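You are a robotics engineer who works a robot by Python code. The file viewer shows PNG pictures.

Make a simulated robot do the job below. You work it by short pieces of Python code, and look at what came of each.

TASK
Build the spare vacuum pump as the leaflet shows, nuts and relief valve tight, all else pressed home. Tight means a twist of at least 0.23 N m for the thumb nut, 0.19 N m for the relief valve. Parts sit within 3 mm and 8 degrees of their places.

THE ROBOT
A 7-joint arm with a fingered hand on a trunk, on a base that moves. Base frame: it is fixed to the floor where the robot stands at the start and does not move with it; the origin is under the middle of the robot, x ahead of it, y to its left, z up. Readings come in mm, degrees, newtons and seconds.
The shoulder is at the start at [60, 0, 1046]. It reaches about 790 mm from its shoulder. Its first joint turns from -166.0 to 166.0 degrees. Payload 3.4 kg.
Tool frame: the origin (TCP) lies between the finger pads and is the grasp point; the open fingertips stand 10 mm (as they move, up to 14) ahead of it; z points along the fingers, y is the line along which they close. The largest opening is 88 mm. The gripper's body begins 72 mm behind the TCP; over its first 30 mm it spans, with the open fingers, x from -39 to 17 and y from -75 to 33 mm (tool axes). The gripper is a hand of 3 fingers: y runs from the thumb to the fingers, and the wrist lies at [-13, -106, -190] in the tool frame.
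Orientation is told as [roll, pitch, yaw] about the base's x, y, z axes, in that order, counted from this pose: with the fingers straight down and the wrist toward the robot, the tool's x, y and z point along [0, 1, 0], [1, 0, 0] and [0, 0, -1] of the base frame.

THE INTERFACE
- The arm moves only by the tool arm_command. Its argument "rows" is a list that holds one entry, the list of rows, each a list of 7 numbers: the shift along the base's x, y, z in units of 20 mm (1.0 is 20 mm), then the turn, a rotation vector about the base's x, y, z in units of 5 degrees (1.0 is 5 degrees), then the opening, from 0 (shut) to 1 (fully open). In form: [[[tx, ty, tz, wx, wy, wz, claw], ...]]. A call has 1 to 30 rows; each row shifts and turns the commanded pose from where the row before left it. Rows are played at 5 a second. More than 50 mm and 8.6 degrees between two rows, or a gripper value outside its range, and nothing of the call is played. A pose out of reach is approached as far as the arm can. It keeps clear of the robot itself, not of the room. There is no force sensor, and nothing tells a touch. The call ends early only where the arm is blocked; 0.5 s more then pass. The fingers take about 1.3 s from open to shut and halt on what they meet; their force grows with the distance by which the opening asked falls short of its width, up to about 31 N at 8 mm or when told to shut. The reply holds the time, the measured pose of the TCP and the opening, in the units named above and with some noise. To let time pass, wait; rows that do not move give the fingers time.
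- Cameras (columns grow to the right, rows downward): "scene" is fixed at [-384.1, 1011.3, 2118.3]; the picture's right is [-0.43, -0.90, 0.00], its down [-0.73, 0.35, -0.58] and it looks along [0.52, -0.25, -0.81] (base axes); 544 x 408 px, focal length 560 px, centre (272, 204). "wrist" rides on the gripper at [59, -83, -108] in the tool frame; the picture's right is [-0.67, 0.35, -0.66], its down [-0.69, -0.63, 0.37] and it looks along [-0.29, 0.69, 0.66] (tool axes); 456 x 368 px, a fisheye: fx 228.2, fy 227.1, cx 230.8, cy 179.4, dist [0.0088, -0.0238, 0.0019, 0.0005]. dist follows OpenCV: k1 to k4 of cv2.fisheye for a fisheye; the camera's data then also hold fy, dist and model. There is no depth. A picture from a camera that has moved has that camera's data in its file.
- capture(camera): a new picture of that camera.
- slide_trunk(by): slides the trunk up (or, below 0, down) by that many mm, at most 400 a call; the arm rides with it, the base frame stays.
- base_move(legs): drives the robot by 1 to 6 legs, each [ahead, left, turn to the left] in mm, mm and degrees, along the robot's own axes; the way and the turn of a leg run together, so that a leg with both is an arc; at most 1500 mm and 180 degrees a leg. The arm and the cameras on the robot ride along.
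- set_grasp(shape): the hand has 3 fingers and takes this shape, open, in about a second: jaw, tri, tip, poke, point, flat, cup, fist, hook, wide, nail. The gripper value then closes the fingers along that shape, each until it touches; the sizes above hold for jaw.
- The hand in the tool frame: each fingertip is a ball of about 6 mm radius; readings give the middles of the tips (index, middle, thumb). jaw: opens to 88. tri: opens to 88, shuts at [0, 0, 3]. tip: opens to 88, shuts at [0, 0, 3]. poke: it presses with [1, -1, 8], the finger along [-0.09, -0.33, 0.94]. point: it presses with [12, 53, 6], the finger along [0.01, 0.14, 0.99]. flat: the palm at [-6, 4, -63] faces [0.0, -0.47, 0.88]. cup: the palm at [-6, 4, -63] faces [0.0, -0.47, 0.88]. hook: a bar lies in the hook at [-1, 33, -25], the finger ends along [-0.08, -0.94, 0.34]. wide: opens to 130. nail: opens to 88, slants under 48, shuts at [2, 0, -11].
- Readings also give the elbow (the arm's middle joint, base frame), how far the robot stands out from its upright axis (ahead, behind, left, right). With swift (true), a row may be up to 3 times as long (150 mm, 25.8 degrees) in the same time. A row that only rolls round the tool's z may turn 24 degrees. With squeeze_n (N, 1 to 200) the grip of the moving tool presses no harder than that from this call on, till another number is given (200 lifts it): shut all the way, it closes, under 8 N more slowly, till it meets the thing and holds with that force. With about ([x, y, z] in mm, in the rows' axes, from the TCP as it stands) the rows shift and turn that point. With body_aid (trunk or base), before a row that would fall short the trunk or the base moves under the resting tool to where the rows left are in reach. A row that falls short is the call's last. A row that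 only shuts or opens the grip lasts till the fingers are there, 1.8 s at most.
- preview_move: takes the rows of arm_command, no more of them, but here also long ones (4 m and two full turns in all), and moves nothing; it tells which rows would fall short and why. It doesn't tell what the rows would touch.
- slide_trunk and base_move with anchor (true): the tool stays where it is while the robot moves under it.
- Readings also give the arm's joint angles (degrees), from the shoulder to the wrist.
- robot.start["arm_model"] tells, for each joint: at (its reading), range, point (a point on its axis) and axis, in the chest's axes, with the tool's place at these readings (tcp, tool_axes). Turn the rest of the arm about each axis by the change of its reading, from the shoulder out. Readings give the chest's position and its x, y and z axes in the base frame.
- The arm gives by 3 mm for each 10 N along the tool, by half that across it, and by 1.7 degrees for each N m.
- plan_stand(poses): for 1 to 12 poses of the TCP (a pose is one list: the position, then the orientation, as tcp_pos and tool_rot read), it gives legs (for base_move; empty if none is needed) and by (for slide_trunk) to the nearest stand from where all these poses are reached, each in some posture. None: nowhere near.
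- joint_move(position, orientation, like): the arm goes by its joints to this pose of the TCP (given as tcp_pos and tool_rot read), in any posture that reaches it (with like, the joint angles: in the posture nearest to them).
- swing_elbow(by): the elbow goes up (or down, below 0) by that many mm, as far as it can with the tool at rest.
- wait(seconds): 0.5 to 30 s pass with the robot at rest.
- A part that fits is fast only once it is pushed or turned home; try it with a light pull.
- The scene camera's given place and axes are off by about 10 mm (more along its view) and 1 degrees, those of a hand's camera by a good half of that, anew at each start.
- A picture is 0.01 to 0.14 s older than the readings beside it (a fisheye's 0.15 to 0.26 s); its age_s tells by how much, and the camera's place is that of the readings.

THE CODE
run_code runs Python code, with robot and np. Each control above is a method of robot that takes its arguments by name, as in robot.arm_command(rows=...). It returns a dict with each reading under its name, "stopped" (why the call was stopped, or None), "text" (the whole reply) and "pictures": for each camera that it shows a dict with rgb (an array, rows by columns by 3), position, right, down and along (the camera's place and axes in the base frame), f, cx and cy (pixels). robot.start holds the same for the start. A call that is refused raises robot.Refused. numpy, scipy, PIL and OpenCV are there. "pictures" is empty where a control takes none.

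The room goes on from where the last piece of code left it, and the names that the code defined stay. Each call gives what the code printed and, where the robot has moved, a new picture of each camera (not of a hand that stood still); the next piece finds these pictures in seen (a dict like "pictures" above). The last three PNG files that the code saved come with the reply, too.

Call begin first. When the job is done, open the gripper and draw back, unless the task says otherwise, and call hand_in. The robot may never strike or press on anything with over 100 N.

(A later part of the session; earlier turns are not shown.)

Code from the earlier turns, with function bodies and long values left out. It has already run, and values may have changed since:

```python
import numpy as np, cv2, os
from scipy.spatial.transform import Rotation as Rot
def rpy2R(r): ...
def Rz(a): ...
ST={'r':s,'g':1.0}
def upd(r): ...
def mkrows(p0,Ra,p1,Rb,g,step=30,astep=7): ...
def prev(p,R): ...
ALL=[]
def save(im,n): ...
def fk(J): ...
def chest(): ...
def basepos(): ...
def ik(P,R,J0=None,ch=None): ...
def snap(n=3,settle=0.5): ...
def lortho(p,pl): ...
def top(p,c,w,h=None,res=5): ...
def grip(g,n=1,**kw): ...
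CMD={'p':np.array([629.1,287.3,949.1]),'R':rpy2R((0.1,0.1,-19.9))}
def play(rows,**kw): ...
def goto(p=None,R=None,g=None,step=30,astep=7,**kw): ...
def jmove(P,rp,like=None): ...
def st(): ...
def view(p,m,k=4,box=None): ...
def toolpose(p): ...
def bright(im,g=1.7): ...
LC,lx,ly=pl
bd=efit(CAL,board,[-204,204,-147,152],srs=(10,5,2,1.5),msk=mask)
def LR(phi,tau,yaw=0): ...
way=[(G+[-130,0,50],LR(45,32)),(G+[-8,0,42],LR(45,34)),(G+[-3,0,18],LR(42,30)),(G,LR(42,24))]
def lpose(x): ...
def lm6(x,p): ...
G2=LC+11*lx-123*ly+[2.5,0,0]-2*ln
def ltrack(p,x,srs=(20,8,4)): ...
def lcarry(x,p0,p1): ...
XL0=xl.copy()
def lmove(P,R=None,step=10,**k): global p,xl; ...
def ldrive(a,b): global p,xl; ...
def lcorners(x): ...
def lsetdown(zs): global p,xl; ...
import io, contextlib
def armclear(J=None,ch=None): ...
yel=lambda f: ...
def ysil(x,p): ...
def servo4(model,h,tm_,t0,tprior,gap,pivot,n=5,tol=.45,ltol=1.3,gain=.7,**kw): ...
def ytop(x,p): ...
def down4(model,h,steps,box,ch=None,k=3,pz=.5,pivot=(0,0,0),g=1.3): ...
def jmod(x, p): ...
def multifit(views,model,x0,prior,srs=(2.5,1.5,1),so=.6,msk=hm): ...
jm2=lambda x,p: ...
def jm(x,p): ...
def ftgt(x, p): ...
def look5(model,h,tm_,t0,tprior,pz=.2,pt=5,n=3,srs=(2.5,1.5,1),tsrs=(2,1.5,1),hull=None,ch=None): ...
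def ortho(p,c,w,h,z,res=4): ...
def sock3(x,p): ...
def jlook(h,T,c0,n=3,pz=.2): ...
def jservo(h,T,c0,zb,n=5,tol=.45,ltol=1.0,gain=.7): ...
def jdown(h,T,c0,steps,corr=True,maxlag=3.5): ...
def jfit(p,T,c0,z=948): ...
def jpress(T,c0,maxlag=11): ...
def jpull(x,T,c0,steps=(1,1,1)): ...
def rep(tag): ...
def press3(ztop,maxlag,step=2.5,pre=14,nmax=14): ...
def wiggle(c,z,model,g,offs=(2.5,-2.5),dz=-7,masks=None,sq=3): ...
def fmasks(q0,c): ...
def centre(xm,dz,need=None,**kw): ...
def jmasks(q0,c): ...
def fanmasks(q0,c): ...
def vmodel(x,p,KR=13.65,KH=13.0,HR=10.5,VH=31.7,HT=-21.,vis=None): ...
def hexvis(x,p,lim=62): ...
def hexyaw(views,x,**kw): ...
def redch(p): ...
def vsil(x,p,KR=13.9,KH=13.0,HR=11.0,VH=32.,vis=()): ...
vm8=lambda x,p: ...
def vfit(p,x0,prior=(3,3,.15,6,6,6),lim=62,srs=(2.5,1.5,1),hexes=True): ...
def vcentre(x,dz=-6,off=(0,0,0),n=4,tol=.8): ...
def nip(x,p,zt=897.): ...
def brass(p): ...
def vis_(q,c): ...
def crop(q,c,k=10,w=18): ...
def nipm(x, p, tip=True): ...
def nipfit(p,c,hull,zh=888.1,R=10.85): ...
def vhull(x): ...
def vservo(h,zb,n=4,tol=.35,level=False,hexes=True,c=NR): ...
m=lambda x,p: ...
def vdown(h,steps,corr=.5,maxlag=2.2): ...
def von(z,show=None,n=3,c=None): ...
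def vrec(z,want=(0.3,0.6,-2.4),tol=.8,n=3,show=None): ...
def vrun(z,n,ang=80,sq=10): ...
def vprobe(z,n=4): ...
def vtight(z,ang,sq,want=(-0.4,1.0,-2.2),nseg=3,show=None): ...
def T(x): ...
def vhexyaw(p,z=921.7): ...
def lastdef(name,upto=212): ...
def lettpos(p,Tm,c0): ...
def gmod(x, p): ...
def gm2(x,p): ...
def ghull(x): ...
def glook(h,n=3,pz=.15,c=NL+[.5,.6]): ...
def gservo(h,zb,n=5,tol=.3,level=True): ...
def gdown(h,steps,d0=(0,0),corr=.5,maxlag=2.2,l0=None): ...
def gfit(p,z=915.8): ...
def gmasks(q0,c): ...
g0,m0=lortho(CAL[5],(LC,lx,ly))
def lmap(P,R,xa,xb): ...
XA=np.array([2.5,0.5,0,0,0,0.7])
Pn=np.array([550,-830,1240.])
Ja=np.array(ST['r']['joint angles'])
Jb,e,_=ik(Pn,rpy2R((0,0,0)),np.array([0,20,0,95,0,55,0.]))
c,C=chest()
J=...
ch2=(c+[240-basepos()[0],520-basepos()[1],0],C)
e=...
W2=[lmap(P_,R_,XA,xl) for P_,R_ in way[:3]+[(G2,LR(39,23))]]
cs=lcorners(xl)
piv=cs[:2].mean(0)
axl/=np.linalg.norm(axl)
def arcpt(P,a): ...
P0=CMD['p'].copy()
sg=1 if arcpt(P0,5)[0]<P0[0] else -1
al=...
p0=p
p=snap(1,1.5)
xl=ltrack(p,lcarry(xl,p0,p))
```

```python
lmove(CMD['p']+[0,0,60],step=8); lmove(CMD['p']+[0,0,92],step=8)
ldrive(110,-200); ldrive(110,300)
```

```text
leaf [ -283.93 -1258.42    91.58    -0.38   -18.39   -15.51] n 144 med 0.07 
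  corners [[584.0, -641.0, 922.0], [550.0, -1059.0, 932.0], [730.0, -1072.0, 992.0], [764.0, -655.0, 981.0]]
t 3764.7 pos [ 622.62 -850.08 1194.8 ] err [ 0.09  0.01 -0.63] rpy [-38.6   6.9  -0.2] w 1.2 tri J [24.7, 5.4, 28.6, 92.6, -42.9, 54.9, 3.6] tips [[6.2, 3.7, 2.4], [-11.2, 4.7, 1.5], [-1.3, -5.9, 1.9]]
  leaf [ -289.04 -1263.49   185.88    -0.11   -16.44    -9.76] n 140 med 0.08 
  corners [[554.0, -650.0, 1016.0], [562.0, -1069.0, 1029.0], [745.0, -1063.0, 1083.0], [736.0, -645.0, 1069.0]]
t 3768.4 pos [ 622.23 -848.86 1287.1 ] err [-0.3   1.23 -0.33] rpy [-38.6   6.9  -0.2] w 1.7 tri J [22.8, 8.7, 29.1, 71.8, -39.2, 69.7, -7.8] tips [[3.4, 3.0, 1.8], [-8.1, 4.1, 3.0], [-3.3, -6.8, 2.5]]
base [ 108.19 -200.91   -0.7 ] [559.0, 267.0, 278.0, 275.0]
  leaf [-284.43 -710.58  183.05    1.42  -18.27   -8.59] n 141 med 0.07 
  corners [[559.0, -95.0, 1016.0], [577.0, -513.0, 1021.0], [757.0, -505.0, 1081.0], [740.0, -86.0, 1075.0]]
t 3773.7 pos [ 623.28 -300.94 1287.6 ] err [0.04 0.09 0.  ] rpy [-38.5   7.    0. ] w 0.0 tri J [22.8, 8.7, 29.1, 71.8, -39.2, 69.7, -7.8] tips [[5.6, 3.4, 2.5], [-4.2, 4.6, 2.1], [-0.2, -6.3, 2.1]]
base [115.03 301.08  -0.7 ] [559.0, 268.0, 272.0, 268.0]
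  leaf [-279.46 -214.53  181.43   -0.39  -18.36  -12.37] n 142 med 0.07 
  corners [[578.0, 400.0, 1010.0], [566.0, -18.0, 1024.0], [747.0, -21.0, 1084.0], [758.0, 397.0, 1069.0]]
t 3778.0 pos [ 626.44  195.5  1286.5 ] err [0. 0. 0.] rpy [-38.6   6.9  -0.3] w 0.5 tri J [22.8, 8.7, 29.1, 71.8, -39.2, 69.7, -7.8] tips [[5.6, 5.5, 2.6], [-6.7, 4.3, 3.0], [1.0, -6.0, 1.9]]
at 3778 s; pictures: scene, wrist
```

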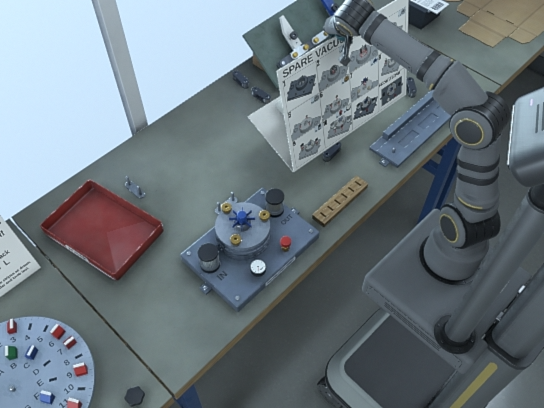

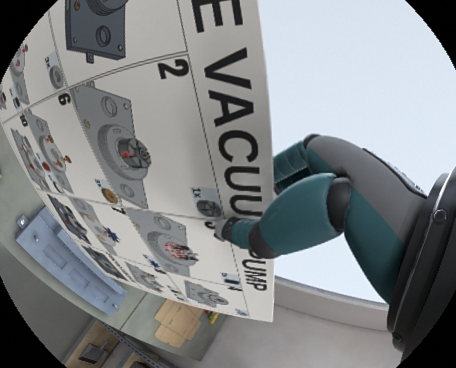

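```python
ldrive(222,300); lmove((815,CMD['p'][1],1280),step=8)
ldrive(basepos()[0],515); print(basepos(),chest()[0])
```

```text
base [222.89 295.45  -1.2 ] [559.0, 279.0, 272.0, 268.0]
  leaf [-174.42 -215.97  182.85   -0.63  -17.55  -14.02] n 142 med 0.07 
  corners [[686.0, 400.0, 1012.0], [663.0, -18.0, 1026.0], [844.0, -27.0, 1083.0], [867.0, 391.0, 1069.0]]
t 3780.8 pos [ 733.81  193.15 1288.2 ] err [-0.22 -0.02  0.1 ] rpy [-38.6   6.9  -0.4] w 0.1 tri J [22.8, 8.7, 29.0, 71.7, -39.2, 69.7, -7.9] tips [[6.2, 4.1, 2.5], [-6.7, 4.3, 3.0], [0.0, -6.0, 1.8]]
  leaf [ -95.36 -214.12  174.28    2.64  -16.88   -8.08] n 137 med 0.08 
  corners [[743.0, 404.0, 1012.0], [766.0, -14.0, 1008.0], [947.0, -4.0, 1064.0], [924.0, 414.0, 1068.0]]
t 3784.4 pos [ 816.29  192.73 1278.5 ] err [ 1.29 -0.43 -1.5 ] rpy [-38.6   6.9  -0.3] w 0.7 tri J [10.1, 33.6, 27.1, 39.2, -50.1, 78.5, -11.1] tips [[6.3, 2.8, 1.8], [-5.3, 4.5, 2.1], [0.4, -6.1, 2.2]]
base [219.48 515.06   0.  ] [641.0, 279.0, 268.0, 280.0]
  leaf [-93.25  11.92 173.6   -0.41 -17.13  -9.2 ] n 141 med 0.08 
  corners [[750.0, 624.0, 1001.0], [762.0, 206.0, 1019.0], [943.0, 213.0, 1074.0], [932.0, 631.0, 1057.0]]
t 3787.7 pos [ 817.68  423.46 1279.3 ] err [ 0.06 -0.13  0.  ] rpy [-38.6   6.8   0.7] w 0.5 tri J [10.1, 33.6, 27.1, 39.2, -50.2, 78.5, -11.1] tips [[8.2, 2.8, 2.3], [-8.3, 5.2, 1.9], [-0.1, -6.6, 1.8]]
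[219.53 514.93   0.  ] [ 219.72  518.27 1111.5 ]
at 3788 s; pictures: scene, wrist
```

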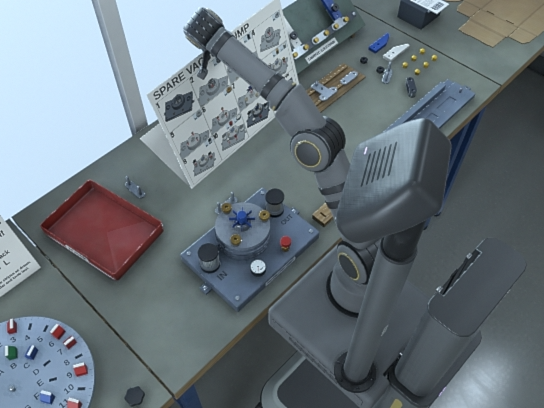

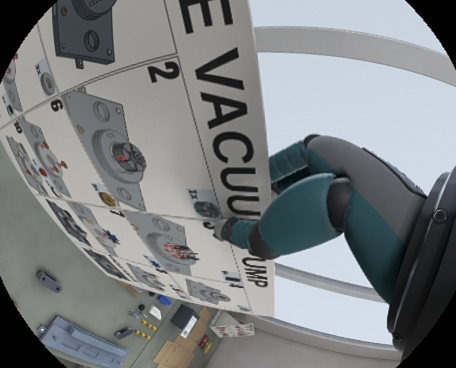

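```python
def foot(q,c,w,h,res=2,xs=(XL0,)):
    im=bright(top(q,np.r_[c,853.],w,h,res),1.3).copy()
    for x_ in xs:
        cs=lcorners(x_); uv=np.c_[(c[1]-cs[:,1]+w/2)*res,(c[0]-cs[:,0]+h/2)*res].astype(np.int32); cv2.polylines(im,[uv],True,(255,0,0),1)
    return im
qa=[q for q in ALL[-120:] if q['tp'][2]>1030 and abs(q['tp'][0]-640)<5][-1]
qb=[q for q in ALL if abs(q['tp'][0]-865.8)<3 and abs(q['tp'][1]-470.7)<3 and abs(q['tp'][2]-915.7)<2][-1]
qc=[q for q in ALL[-400:] if abs(q['tp'][0]-612)<3 and abs(q['tp'][1]+79)<5][-1]
save(np.hstack([foot(qb,(870,600),300,380),foot(qc,(920,190),300,380),foot(qa,(870,600),300,380)]),'a.png')
```

```text
at 3788 s; pictures: a.png
```

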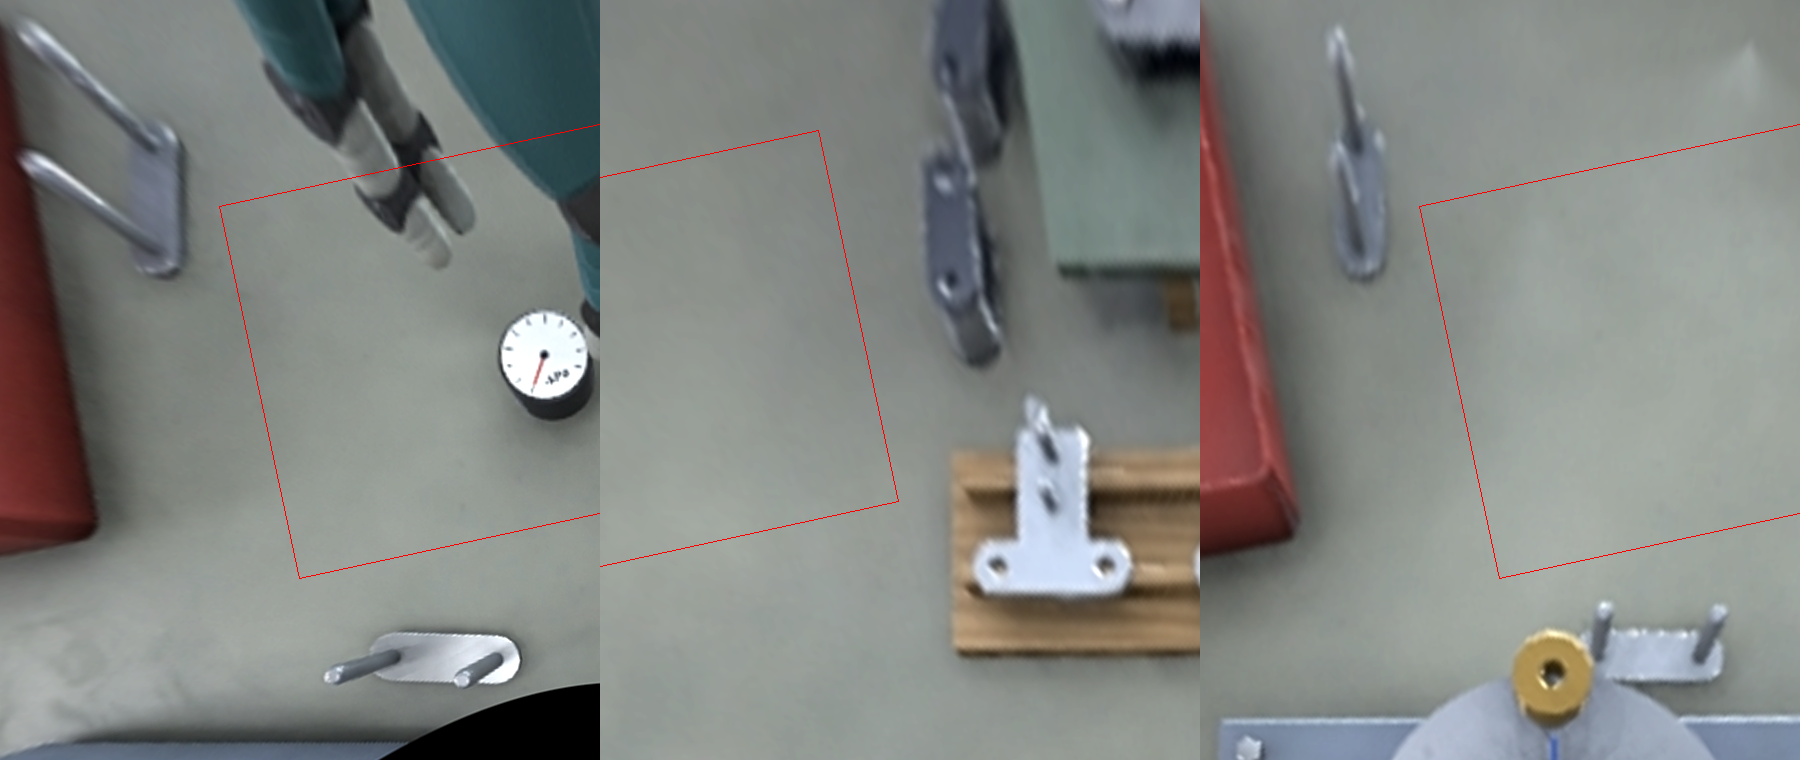

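```python
ldrive(236,515); print(basepos(),chest()[0])
TG=np.array([815.,391.])
def lstate():
    cs=lcorners(xl); e=cs[1]-cs[0]; yaw=np.degrees(np.arctan2(e[0],-e[1])); return cs[:2].mean(0),yaw,np.degrees(np.arcsin(e[2]/np.linalg.norm(e)))
print(lstate())
mid,yw,rl=lstate(); lmove(CMD['p']+[0,0,-30],Rz(11)@CMD['R'],step=4,astep=1.2); print(lstate())
mid,yw,rl=lstate(); d=np.r_[TG,925]-mid; print(d); print(prev(CMD['p']+d,CMD['R'])['text'][:200]); lmove(CMD['p']+d,step=6); print(lstate(),armclear())
```

```text
base [238.21 516.91   0.2 ] [641.0, 279.0, 268.0, 280.0]
  leaf [-77.3   15.32 174.45   2.84 -17.12  -4.24] n 136 med 0.08 
  corners [[748.0, 630.0, 1010.0], [799.0, 214.0, 1010.0], [979.0, 236.0, 1066.0], [929.0, 651.0, 1067.0]]
t 3790.1 pos [ 834.46  424.66 1279.8 ] err [-0.09  0.04  0.  ] rpy [-38.6   6.8   0.7] w 0.7 tri J [10.1, 33.5, 27.1, 39.2, -50.2, 78.5, -11.1] tips [[9.1, 1.7, 0.4], [-4.9, 4.6, 3.5], [-0.6, -6.8, 1.6]]
[238.12 516.95   0.2 ] [ 238.36  516.75 1111.3 ]
(array([ 773.79,  421.74, 1010.09]), np.float64(6.942654616029766), np.float64(-0.10645821491865155))
  leaf [-81.35  10.95 143.6    5.21 -16.14   6.9 ] n 133 med 0.09 
  corners [[706.0, 613.0, 983.0], [837.0, 215.0, 976.0], [1010.0, 271.0, 1031.0], [878.0, 669.0, 1038.0]]
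t 3793.3 pos [ 834.16  424.98 1248.5 ] err [-0.4   0.36 -1.3 ] rpy [-38.6   7.2  11.6] w 0.2 tri J [20.6, 23.8, 30.8, 60.4, -42.0, 63.0, -15.8] tips [[10.0, 2.0, 0.5], [-4.9, 4.6, 3.5], [2.0, -7.1, 1.8]]
(array([771.27, 413.67, 979.34]), np.float64(18.285482400399477), np.float64(-0.9414980047758278))
[ 43.73 -22.67 -54.34]
every row is in reach
fingertips at the last pose, as now bent (base frame): [[679.0, 690.0, 1189.0], [689.0, 681.0, 1197.0], [675.0, 680.0, 1195.0]]
  leaf [-28.97 -10.76  87.84   2.15 -19.42  -3.38] n 144 med 0.07 
  corners [[801.0, 601.0, 919.0], [856.0, 185.0, 927.0], [1033.0, 210.0, 990.0], [978.0, 625.0, 982.0]]
t 3797.6 pos [ 878.    400.91 1194.9 ] err [-0.29 -1.05 -0.56] rpy [-38.8   7.1  11.6] w 0.6 tri J [18.6, 34.0, 27.7, 55.7, -45.6, 57.3, -14.8] tips [[4.5, 4.3, 1.9], [-6.2, 4.4, 1.7], [0.3, -6.0, 2.6]]
(array([828.26, 393.05, 922.67]), np.float64(7.5954626136189916), np.float64(1.0624292137531226)) {'house': 230, 'fan': 252, 'in': 314, 'out': 275, 'link': 452, 'valve': 212, 'table': 239, 'plate': 230}
at 3798 s; pictures: scene, wrist
```

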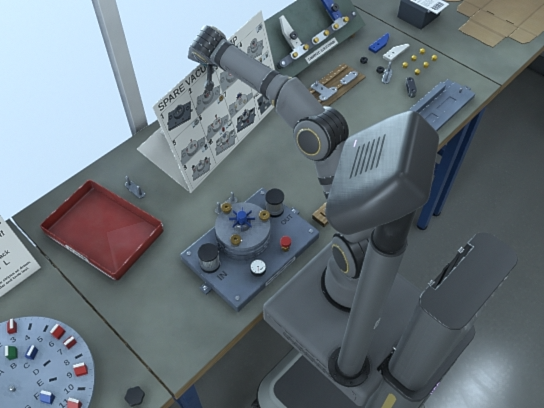

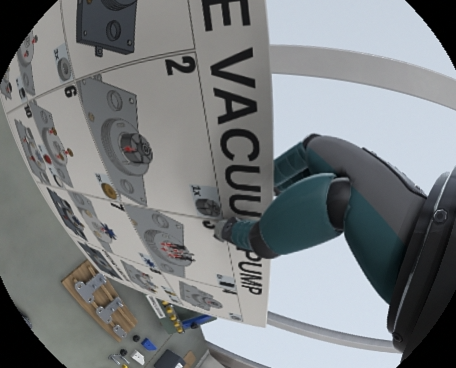

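```python
def lsample(n=6,dt=0.7):
    global p,xl
    S=[]
    for i in range(n):
        p=snap(1,dt)
        with contextlib.redirect_stdout(io.StringIO()): xl=ltrack(p,xl)
        mid,yw,rl=lstate(); S.append(np.r_[mid,yw,rl]); print('  ',S[-1].round(1),p['tips'].tolist())
    return np.array(S)
S=lsample(8); print(S.mean(0),S.std(0))
```

```text
[822.4 390.6 923.9   9.    1.1] [[4.8, 3.2, 2.0], [-6.2, 4.4, 1.7], [0.3, -6.0, 2.6]]
   [822.  387.6 924.1   8.7   1.8] [[4.8, 3.2, 2.0], [-6.2, 4.4, 1.7], [0.3, -6.0, 2.6]]
   [824.3 385.1 923.8   8.9   2.3] [[5.3, 4.0, 2.5], [-7.4, 4.1, 2.1], [-1.3, -6.0, 1.2]]
   [810.3 387.2 928.2  17.9  -1.1] [[7.6, 6.2, 2.5], [-9.2, 5.0, 2.4], [-1.6, -4.4, 0.7]]
   [792.7 399.4 933.   11.1  -2.6] [[9.0, 3.9, 2.3], [-5.4, 5.2, 2.6], [-0.7, -5.3, 1.1]]
   [822.9 395.2 924.6   3.2   1.1] [[7.1, 5.8, 2.7], [-7.9, 4.9, 3.1], [-0.7, -5.3, 1.1]]
   [819.5 393.9 925.6   6.    0.7] [[5.7, 5.5, 3.4], [-8.3, 5.0, 3.3], [-0.7, -5.3, 1.1]]
   [818.6 390.6 926.    6.8   1.2] [[5.7, 5.5, 3.4], [-8.3, 5.0, 3.3], [-0.7, -5.3, 1.1]]
[816.6  391.21 926.16   8.95   0.57] [9.9  4.44 2.92 4.03 1.53]
at 3803 s; pictures: scene, wrist
```

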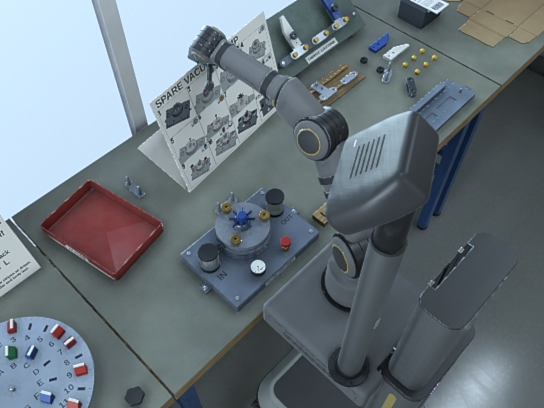

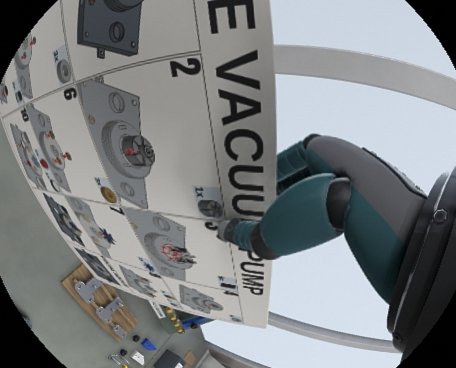

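```python
P1=CMD['p']+[10,0,0]; p0=p
rows=mkrows(CMD['p'],CMD['R'],P1+[0,0,-20],Rz(1.5)@CMD['R'],ST['g'],7,2); R1=Rz(1.5)@CMD['R']
rows+=mkrows(P1+[0,0,-20],R1,P1+[0,0,-62],R1,ST['g'],10,2)+mkrows(P1+[0,0,-62],R1,P1+[0,0,-73],R1,ST['g'],4,2)
print(robot.preview_move(rows=[rows])['text'][:60]); play(rows)
p=snap(1,0.8); xl=ltrack(p,lcarry(xl,p0,p)); st(); S=lsample(3)
```

```text
every row is in reach
fingertips at the last pose, as now be
  leaf [-22.19 -14.02  16.92   2.8  -16.95   0.79] n 142 med 0.07 
  corners [[787.0, 593.0, 850.0], [873.0, 183.0, 855.0], [1051.0, 221.0, 911.0], [964.0, 631.0, 906.0]]
t 3807.0 pos [ 889.45  400.68 1121.1 ] err [ 1.16 -1.27 -1.36] rpy [-38.8   7.1  13.1] w 3.2 tri J [18.5, 35.2, 24.2, 66.7, -48.8, 45.8, -7.8] tips [[3.3, 3.9, 1.4], [-11.7, 3.9, 1.4], [-1.6, -6.7, 2.2]]
   [831.2 391.2 851.5  12.1   0.2] [[6.1, 2.5, 1.4], [-8.4, 5.1, 3.1], [-1.1, -6.6, 1.9]]
   [830.6 389.2 851.7  12.8   0.4] [[6.9, 3.1, 2.8], [-6.6, 5.1, 3.5], [-1.1, -6.6, 1.9]]
   [836.  390.1 851.8  11.7   0.4] [[6.9, 3.1, 2.8], [-8.7, 3.9, 1.9], [-1.1, -6.6, 1.9]]
at 3809 s; pictures: scene, wrist
```

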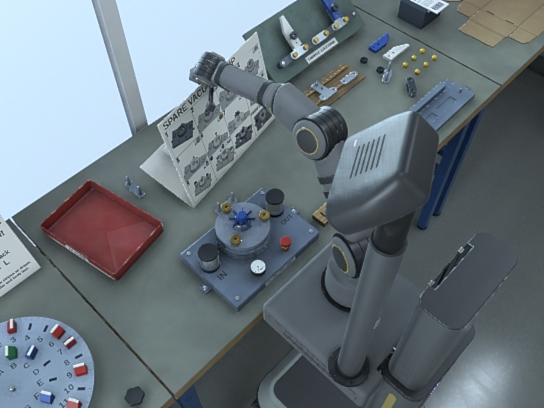

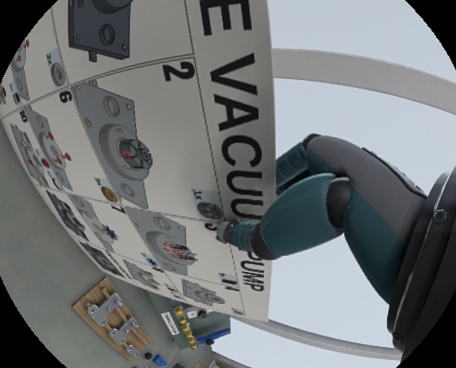

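```python
S=lsample(3)
cs=lcorners(xl); print(cs.round(1))
pv=cs[:2].mean(0); ax=cs[1]-cs[0]; ax[2]=0; ax/=np.linalg.norm(ax); tilt=np.degrees(np.arcsin((cs[2:,2].mean()-cs[:2,2].mean())/190)); print('tilt',tilt)
for sg in (1,-1):
    Rr=Rot.from_rotvec(ax*np.radians(sg*tilt)).as_matrix()
    if (Rr@(cs[2]-pv))[2]<cs[2][2]-pv[2]: best=Rr
tp=toolpose(p)[0]; Pend=pv+best@(tp-pv)+[0,0,851.3-pv[2]]; print(tp,Pend)
r=prev(Pend,CMD['R']); print(r['text'])
a=robot.capture(camera='scene'); save(a['pictures']['scene']['rgb'],'s.png') if False else None
from PIL import Image
Image.fromarray(a['pictures']['scene']['rgb']).resize((1088,816),Image.LANCZOS).save('s.png')
Image.fromarray(p['rgb']).resize((912,736),Image.LANCZOS).save('w.png')
```

```text
[830.7 389.4 851.8  12.3   0.4] [[6.3, 3.2, 2.0], [-12.2, 3.0, 1.4], [-1.1, -6.6, 1.9]]
   [824.  386.3 852.4  17.7  -0.3] [[6.3, 3.2, 2.0], [-10.3, 4.7, 2.8], [-2.5, -5.1, 1.5]]
   [822.8 382.5 853.1  16.6   0.6] [[8.8, 2.4, 1.7], [-5.1, 5.0, 2.7], [-1.4, -5.8, 2.2]]
[[ 762.9  583.2  851. ]
 [ 882.6  181.8  855.3]
 [1057.8  234.5  906.2]
 [ 938.2  636.   901.9]]
tilt 15.534588080898315
[ 888.62  400.85 1121.92] [ 955.21  420.7  1091.95]
every row is in reach
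fingertips at the last pose, as now bent (base frame): [[744.0, 735.0, 1085.0], [753.0, 726.0, 1094.0], [741.0, 724.0, 1092.0]]
at 3811 s; pictures: scene, wrist, s.png, w.png
```

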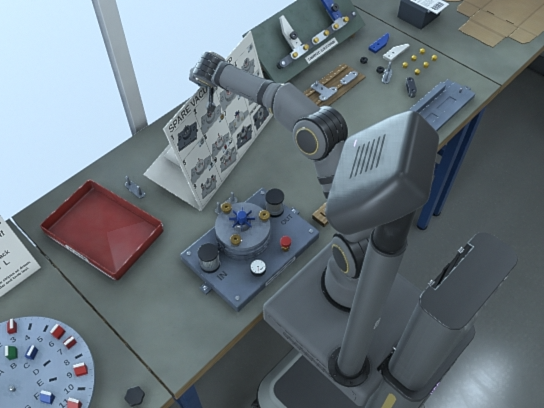

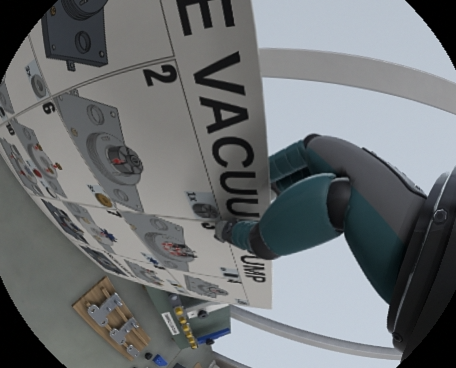

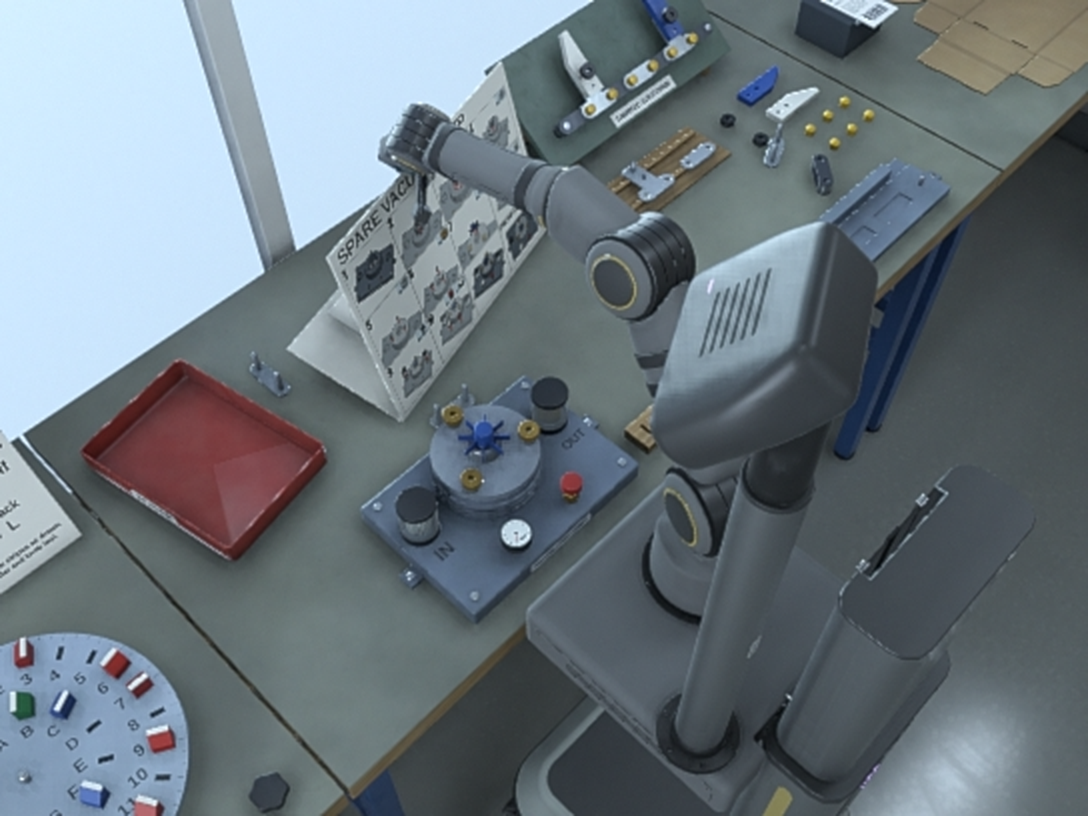

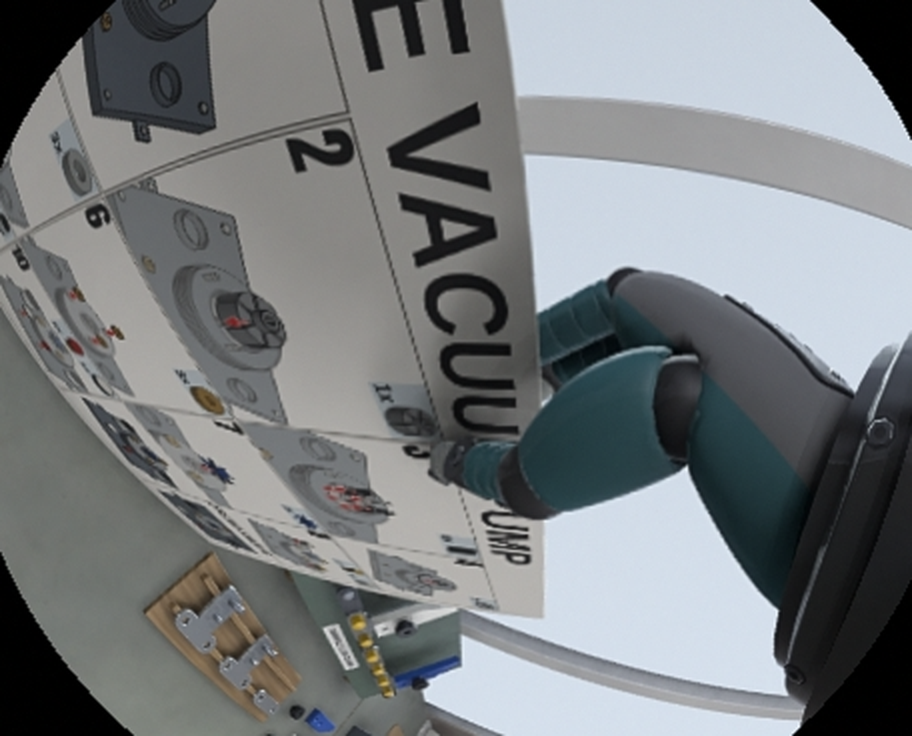

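```python
lsetdown(851.3)
S=lsample(3); print(lcorners(xl).round(1)); st()
Image.fromarray(p['rgb']).resize((912,736),Image.LANCZOS).save('w.png')
a=robot.capture(camera='scene');Image.fromarray(a['pictures']['scene']['rgb']).resize((1088,816),Image.LANCZOS).save('s.png')
```

```text
leaf [-27.29 -14.66  13.7    3.7  -15.37   4.42] n 135 med 0.08 
  corners [[766.0, 588.0, 850.0], [879.0, 185.0, 850.0], [1055.0, 234.0, 902.0], [942.0, 637.0, 902.0]]
t 3812.7 pos [ 889.46  401.   1119.3 ] err [ 1.17 -0.96 -0.83] rpy [-38.8   7.1  13.1] w 0.5 tri J [18.3, 35.3, 24.0, 67.0, -49.1, 45.5, -7.4] tips [[9.8, 3.3, 1.1], [-7.5, 4.1, 3.2], [-1.4, -5.8, 2.2]]
  leaf [-11.09  -9.4   10.99   2.7  -11.9    3.16] n 133 med 0.08 
  corners [[777.0, 593.0, 850.0], [881.0, 187.0, 850.0], [1061.0, 233.0, 890.0], [957.0, 639.0, 890.0]]
  leaf [ 6.36 -4.38  7.82  1.55 -7.52  2.7 ] n 130 med 0.08 
  corners [[785.0, 595.0, 850.0], [886.0, 189.0, 851.0], [1069.0, 234.0, 877.0], [968.0, 641.0, 876.0]]
!! ['out of reach, approached as far as the arm can: row 9 (row 9: the arm is stretched; short by 5.0 mm and 0.0 degrees)']
  leaf [19.21 -1.28  1.61  0.28 -1.59  2.52] n 119 med 0.09 
  corners [[784.0, 596.0, 851.0], [884.0, 189.0, 851.0], [1068.0, 234.0, 857.0], [969.0, 641.0, 856.0]]
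   [834.1 392.  851.1  13.7   0.1] [[3.6, 2.4, 2.0], [-10.9, 5.5, 3.5], [-3.6, -5.6, 0.8]]
   [834.1 392.  851.1  13.7   0.1] [[3.6, 2.4, 2.0], [-10.9, 5.5, 3.5], [-3.6, -5.6, 0.8]]
   [834.1 392.  851.1  13.7   0.1] [[3.6, 2.4, 2.0], [-10.9, 5.5, 3.5], [-3.6, -5.6, 0.8]]
[[ 784.4  595.5  850.8]
 [ 883.7  188.6  851.4]
 [1068.2  233.6  856.7]
 [ 968.9  640.5  856.2]]
t 3822.5 pos [ 960.64  422.32 1092.5 ] err [ 0.   0.  -0.2] rpy [-38.5   6.9  13.1] w 2.8 tri J [4.1, 68.0, 24.0, 14.1, -48.6, 60.4, -21.8] tips [[3.6, 2.4, 2.0], [-10.9, 5.5, 3.5], [-3.6, -5.6, 0.8]]
at 3822 s; pictures: scene, wrist, w.png, s.png
```

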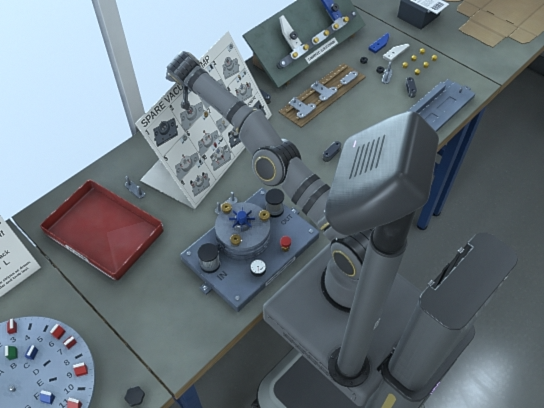

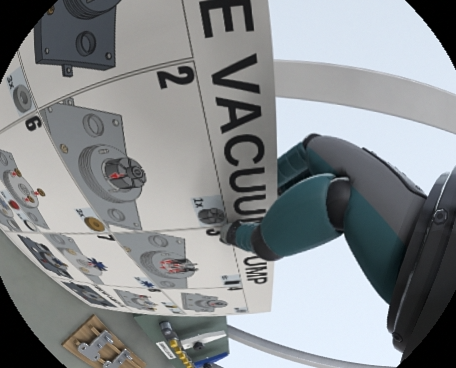

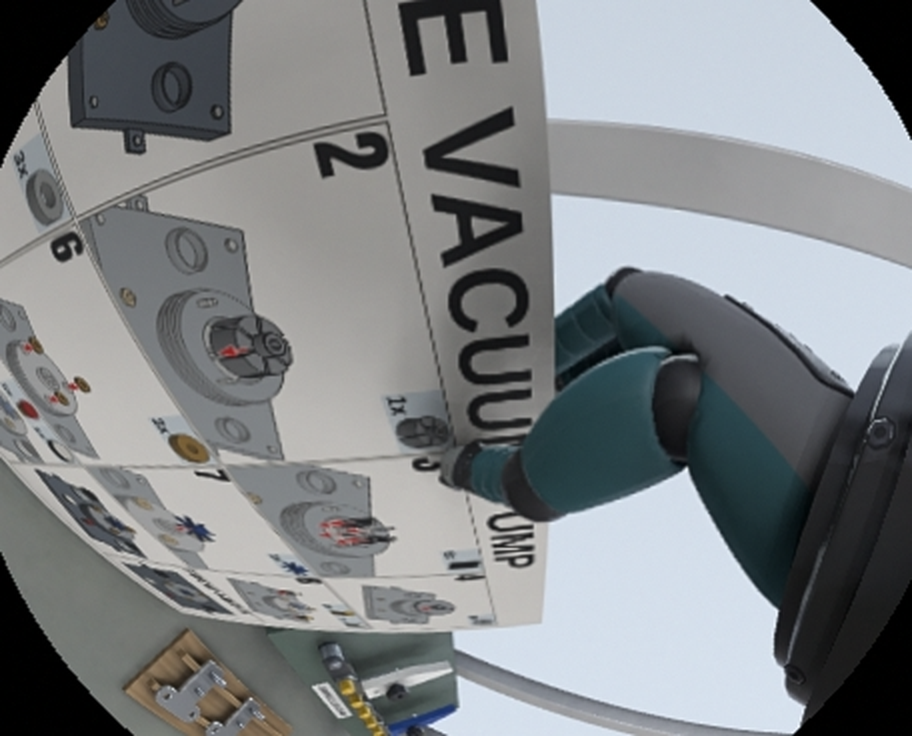

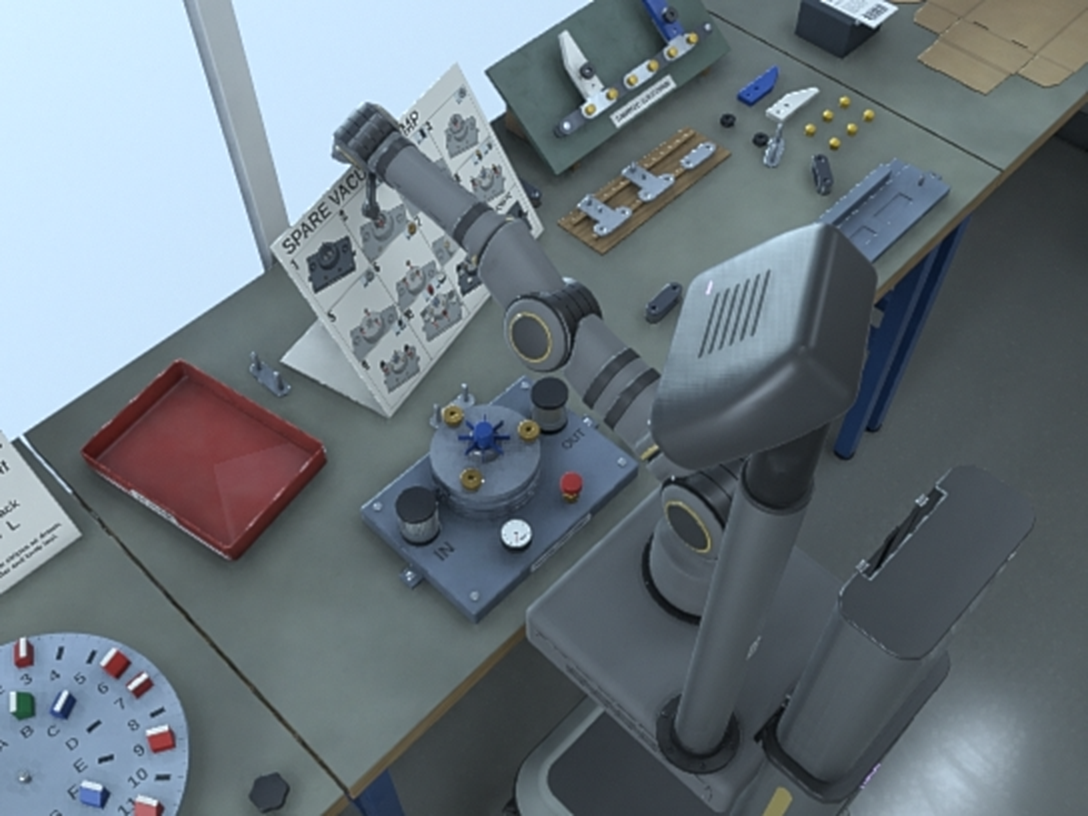

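```python
P0=CMD['p'].copy(); R0=CMD['R'].copy()
for d in ([-3,0,20],[-8,0,45],[-10,5,60],[-12,8,75]):
    r=prev(P0+d,R0); print(d,r['text'].split('\n')[0])
for w in way:
    P,R=lmap(w[0],w[1],XA,xl); r=prev(P,R); print(P.round(1),r['text'].split('\n')[0])
print(bd, LC, lx, ly)
t,R=lpose(xl); top=(np.array([LC+bd[0]*lx+bd[2]*ly,LC+bd[1]*lx+bd[2]*ly])-LC)@R.T+LC+t; print(top)
```

```text
[-3, 0, 20] would fall short: row 1, 2 (row 1: the arm is stretched; short by 10.0 mm and 19.0 degrees; no clear posture reaches the last pose from here; it does with the base 100.0 mm ahead and 0.0 to the left; it does with the tool turned by [11.0, -28.0, 0.0] degrees about the base axes; with body_aid the robot looks for a place from which the rows are in reach)
[-8, 0, 45] would fall short: row 1, 2 (row 1: the arm is stretched; short by 20.0 mm and 18.0 degrees; no clear posture reaches the last pose from here; it does with the base 100.0 mm ahead and 0.0 to the left; it does with the tool turned by [11.0, -28.0, 0.0] degrees about the base axes; with body_aid the robot looks for a place from which the rows are in reach)
[-10, 5, 60] would fall short: row 1, 2 (row 1: the arm is stretched; short by 30.0 mm and 20.0 degrees; no clear posture reaches the last pose from here; it does with the base 100.0 mm ahead and 0.0 to the left; it does with the tool turned by [11.0, -28.0, 0.0] degrees about the base axes; with body_aid the robot looks for a place from which the rows are in reach)
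[-12, 8, 75] would fall short: row 1, 2 (row 1: the arm is stretched; short by 37.0 mm and 20.0 degrees; no clear posture reaches the last pose from here; it does with the base 100.0 mm ahead and 0.0 to the left; it does with the tool turned by [11.0, -28.0, 0.0] degrees about the base axes; with body_aid the robot looks for a place from which the rows are in reach)
[ 831.   416.9 1143.6] every row is in reach
[ 953.1  420.8 1139. ] every row is in reach
[ 958.7  421.1 1115.1] every row is in reach
[ 962.2  421.3 1097.2] would fall short: row 1, 2 (row 1: the arm is stretched; short by 4.0 mm and 16.0 degrees; no clear posture reaches the last pose from here; it does with the base 100.0 mm ahead and 0.0 to the left; it does with the tool turned by [5.0, -14.0, 1.0] degrees about the base axes; with body_aid the robot looks for a place from which the rows are in reach)
[-198.66  220.24 -150.    147.24] [880.03 420.11 984.79] [ 0.19 -0.98 -0.  ] [-0.49 -0.09 -0.87]
[[ 921.36  628.41 1118.85]
 [1020.68  221.45 1118.  ]]
at 3822 s; pictures: scene, wrist
```

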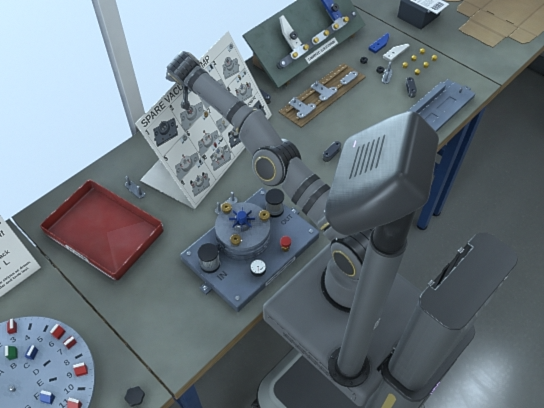

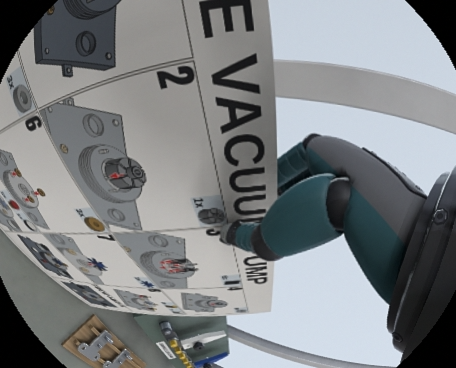

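```python
grip(0.08,2,squeeze_n=200); grip(0.16,2); grip(0.3,2); grip(0.45,2)
S=lsample(2); print(lcorners(xl).round(1),xl); st()
t,R=lpose(xl); top=(np.array([LC+bd[0]*lx+bd[2]*ly,LC+bd[1]*lx+bd[2]*ly])-LC)@R.T+LC+t; print(top)
n=np.cross(R@lx,R@ly); 
tp,tR=toolpose(p)[:2]
for q in p['tips']: 
    Q=tp+tR@q; print(Q.round(1),'dist to board',round(float((Q-LC-t)@n),1))
Image.fromarray(p['rgb']).resize((912,736),Image.LANCZOS).save('w.png')
```

```text
[831.9 380.9 848.4  14.7   0.5] [[6.5, 25.9, 2.8], [-8.5, 25.2, 3.5], [-0.3, -25.8, 1.7]]
   [824.4 378.9 851.8  16.4   0.3] [[6.5, 25.9, 2.8], [-8.5, 25.2, 3.5], [-0.3, -25.8, 1.7]]
[[ 765.4  579.8  850.9]
 [ 883.5  177.9  852.8]
 [1065.8  231.5  850.8]
 [ 947.7  633.4  848.9]] [13.12 -9.64 -0.5  -0.39  0.51  5.18]
t 3827.4 pos [ 962.26  420.97 1091.1 ] err [ 1.63 -1.36 -1.6 ] rpy [-38.6   7.   13.1] w 38.9 tri J [4.1, 68.1, 24.0, 14.1, -48.6, 60.2, -21.8] tips [[6.5, 25.9, 2.8], [-8.5, 25.2, 3.5], [-0.3, -25.8, 1.7]]
[[ 910.2   622.69 1113.28]
 [1028.27  220.77 1113.76]]
[ 983.2  423.9 1079.7] dist to board 29.2
[ 987.8  416.3 1091.8] dist to board 25.0
[ 937.3  406.8 1097.7] dist to board -22.0
at 3827 s; pictures: scene, wrist, w.png
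```

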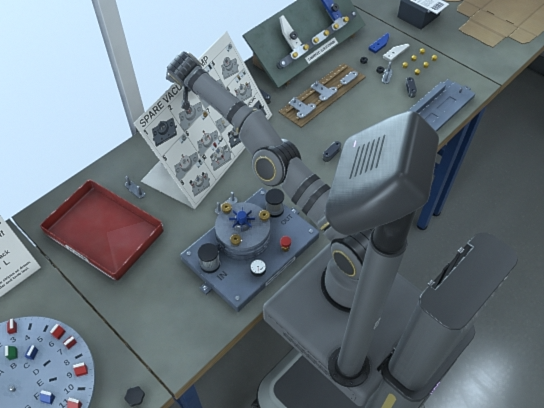

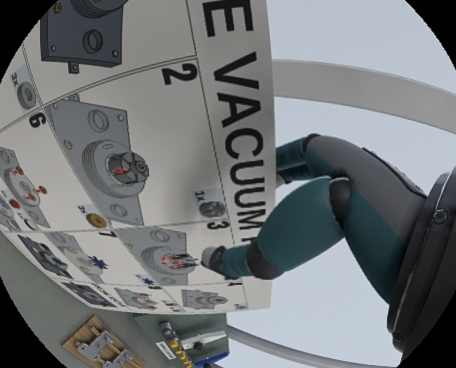

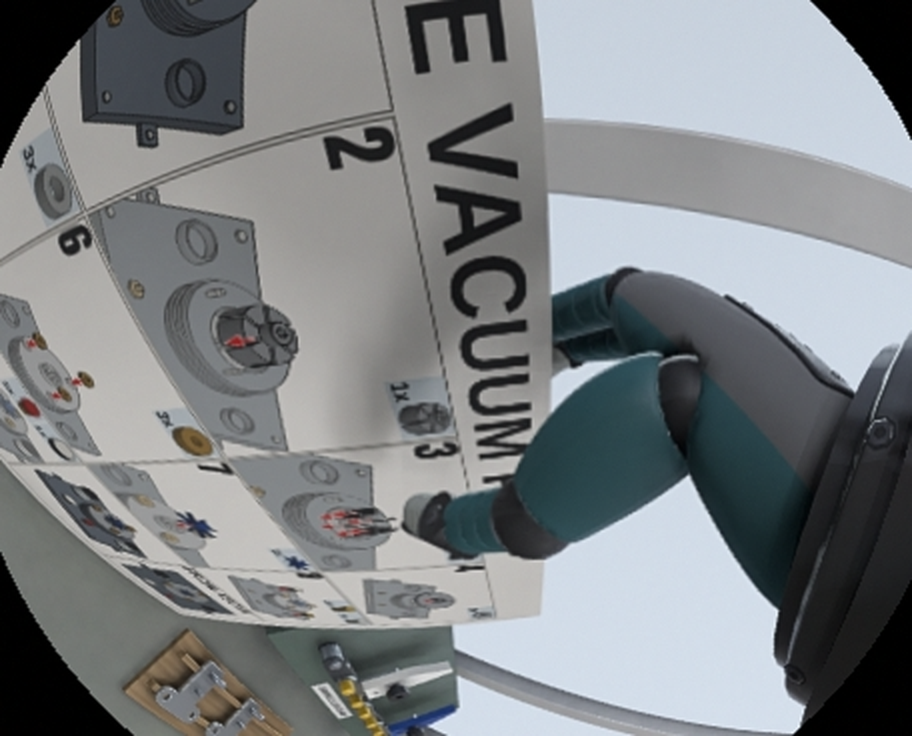

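```python
W=[(np.array([957.,420,1113]),way[2][1]),(np.array([951.,420,1138]),way[1][1])]
for P,R in W:
    print(prev(P,R)['text'].split('\n')[0])
    goto(P,R,step=6,astep=2); p=snap(1,0.5); xl=ltrack(p,xl); st()
    t,Rl=lpose(xl); n=np.cross(Rl@lx,Rl@ly); tp,tR=toolpose(p)[:2]
    for q in p['tips']:
        Q=tp+tR@q; print(Q.round(1),'dist to board',round(float((Q-LC-t)@n),1))
Image.fromarray(p['rgb']).resize((912,736),Image.LANCZOS).save('w.png')
```

```text
every row is in reach
few 5
few 0
few 0
  leaf [13.12 -9.64 -0.5  -0.39  0.51  5.18] n 0 med None 
  corners [[765.0, 580.0, 851.0], [883.0, 178.0, 853.0], [1066.0, 231.0, 851.0], [948.0, 633.0, 849.0]]
t 3829.5 pos [ 958.33  419.02 1111.  ] err [ 1.33 -0.98 -2.  ] rpy [-42.1   0.4  11.1] w 39.9 tri J [9.6, 52.3, 22.9, 43.0, -58.1, 47.4, -3.2] tips [[6.5, 25.9, 2.8], [-7.1, 25.3, 3.3], [0.3, -27.0, 2.3]]
[ 981.4  419.9 1102.3] dist to board 15.3
[ 983.9  413.3 1114. ] dist to board 9.9
[ 931.9  404.1 1114.3] dist to board -35.5
every row is in reach
few 4
few 0
few 0
  leaf [13.12 -9.64 -0.5  -0.39  0.51  5.18] n 0 med None 
  corners [[765.0, 580.0, 851.0], [883.0, 178.0, 853.0], [1066.0, 231.0, 851.0], [948.0, 633.0, 849.0]]
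t 3831.5 pos [ 951.77  418.59 1137.1 ] err [ 0.77 -1.41 -0.9 ] rpy [-44.9  -3.7  11.2] w 39.7 tri J [9.5, 45.1, 19.6, 52.5, -61.8, 42.5, 4.4] tips [[6.5, 25.9, 2.8], [-7.6, 26.4, 3.5], [0.3, -27.0, 2.3]]
[ 975.9  420.  1130.7] dist to board -3.6
[ 978.7  413.8 1143.1] dist to board -9.1
[ 925.7  404.6 1139.3] dist to board -53.3
at 3832 s; pictures: scene, wrist, w.png
```

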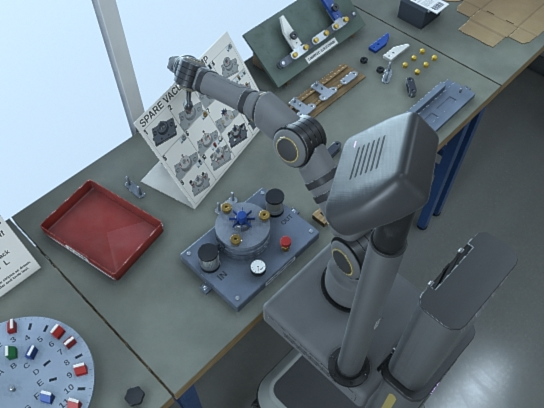

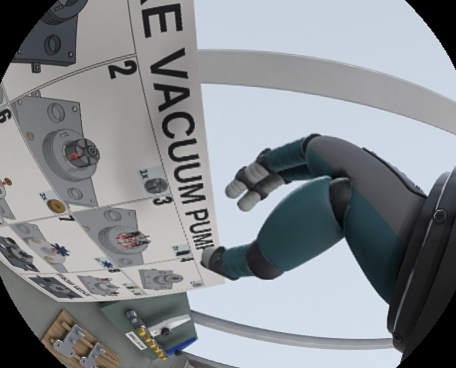

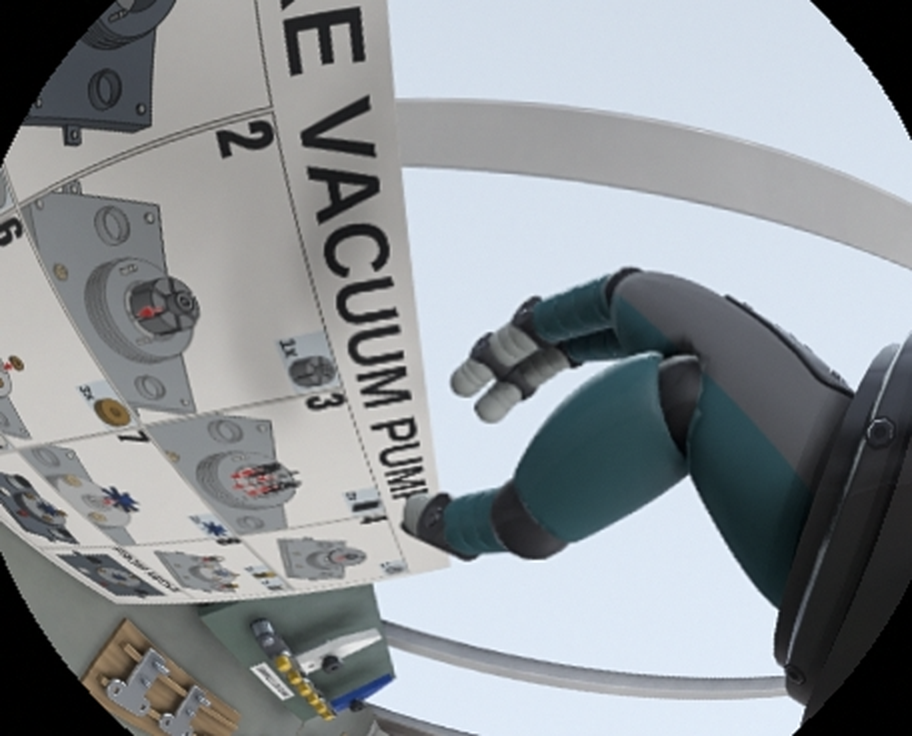

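```python
R=way[1][1]
for P in ([930,420,1148],[880,420,1165],[820,421,1170]):
    tx=prev(P,R)['text'].split('\n')[0]; print(tx)
    if 'every row' not in tx: break
    goto(P,R,step=12,astep=2)
p=snap(1,0.8); st()
for x0 in (xl,XL0):
    try: x=ltrack(p,x0,srs=(30,20,8,4))
    except Exception as e: print(e)
t,Rl=lpose(xl); g_,_=lortho(p,(LC+t,Rl@lx,Rl@ly))
Image.fromarray(np.clip(np.hstack([g_,g0]) if g_.dtype==np.uint8 else np.hstack([cv2.normalize(g_,None,0,255,cv2.NORM_MINMAX),cv2.normalize(g0,None,0,255,cv2.NORM_MINMAX)]),0,255).astype(np.uint8)).save('o.png')
Image.fromarray(p['rgb']).resize((912,736),Image.LANCZOS).save('w.png')
```

```text
every row is in reach
every row is in reach
every row is in reach
t 3836.5 pos [ 819.51  420.64 1169.2 ] err [-0.49 -0.36 -0.8 ] rpy [-44.9  -3.8  11.3] w 39.7 tri J [14.8, 10.5, 17.2, 96.6, -60.6, 33.5, 15.6] tips [[6.5, 25.9, 2.8], [-7.6, 26.4, 3.5], [0.3, -27.0, 2.3]]
OpenCV(4.12.0) /io/opencv/modules/imgproc/src/templmatch.cpp:1179: error: (-215:Assertion failed) _img.size().height <= _templ.size().height && _img.size().width <= _templ.size().width in function 'matchTemplate'

OpenCV(4.12.0) /io/opencv/modules/imgproc/src/templmatch.cpp:1179: error: (-215:Assertion failed) _img.size().height <= _templ.size().height && _img.size().width <= _templ.size().width in function 'matchTemplate'
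at 3837 s; pictures: scene, wrist, o.png, w.png
```

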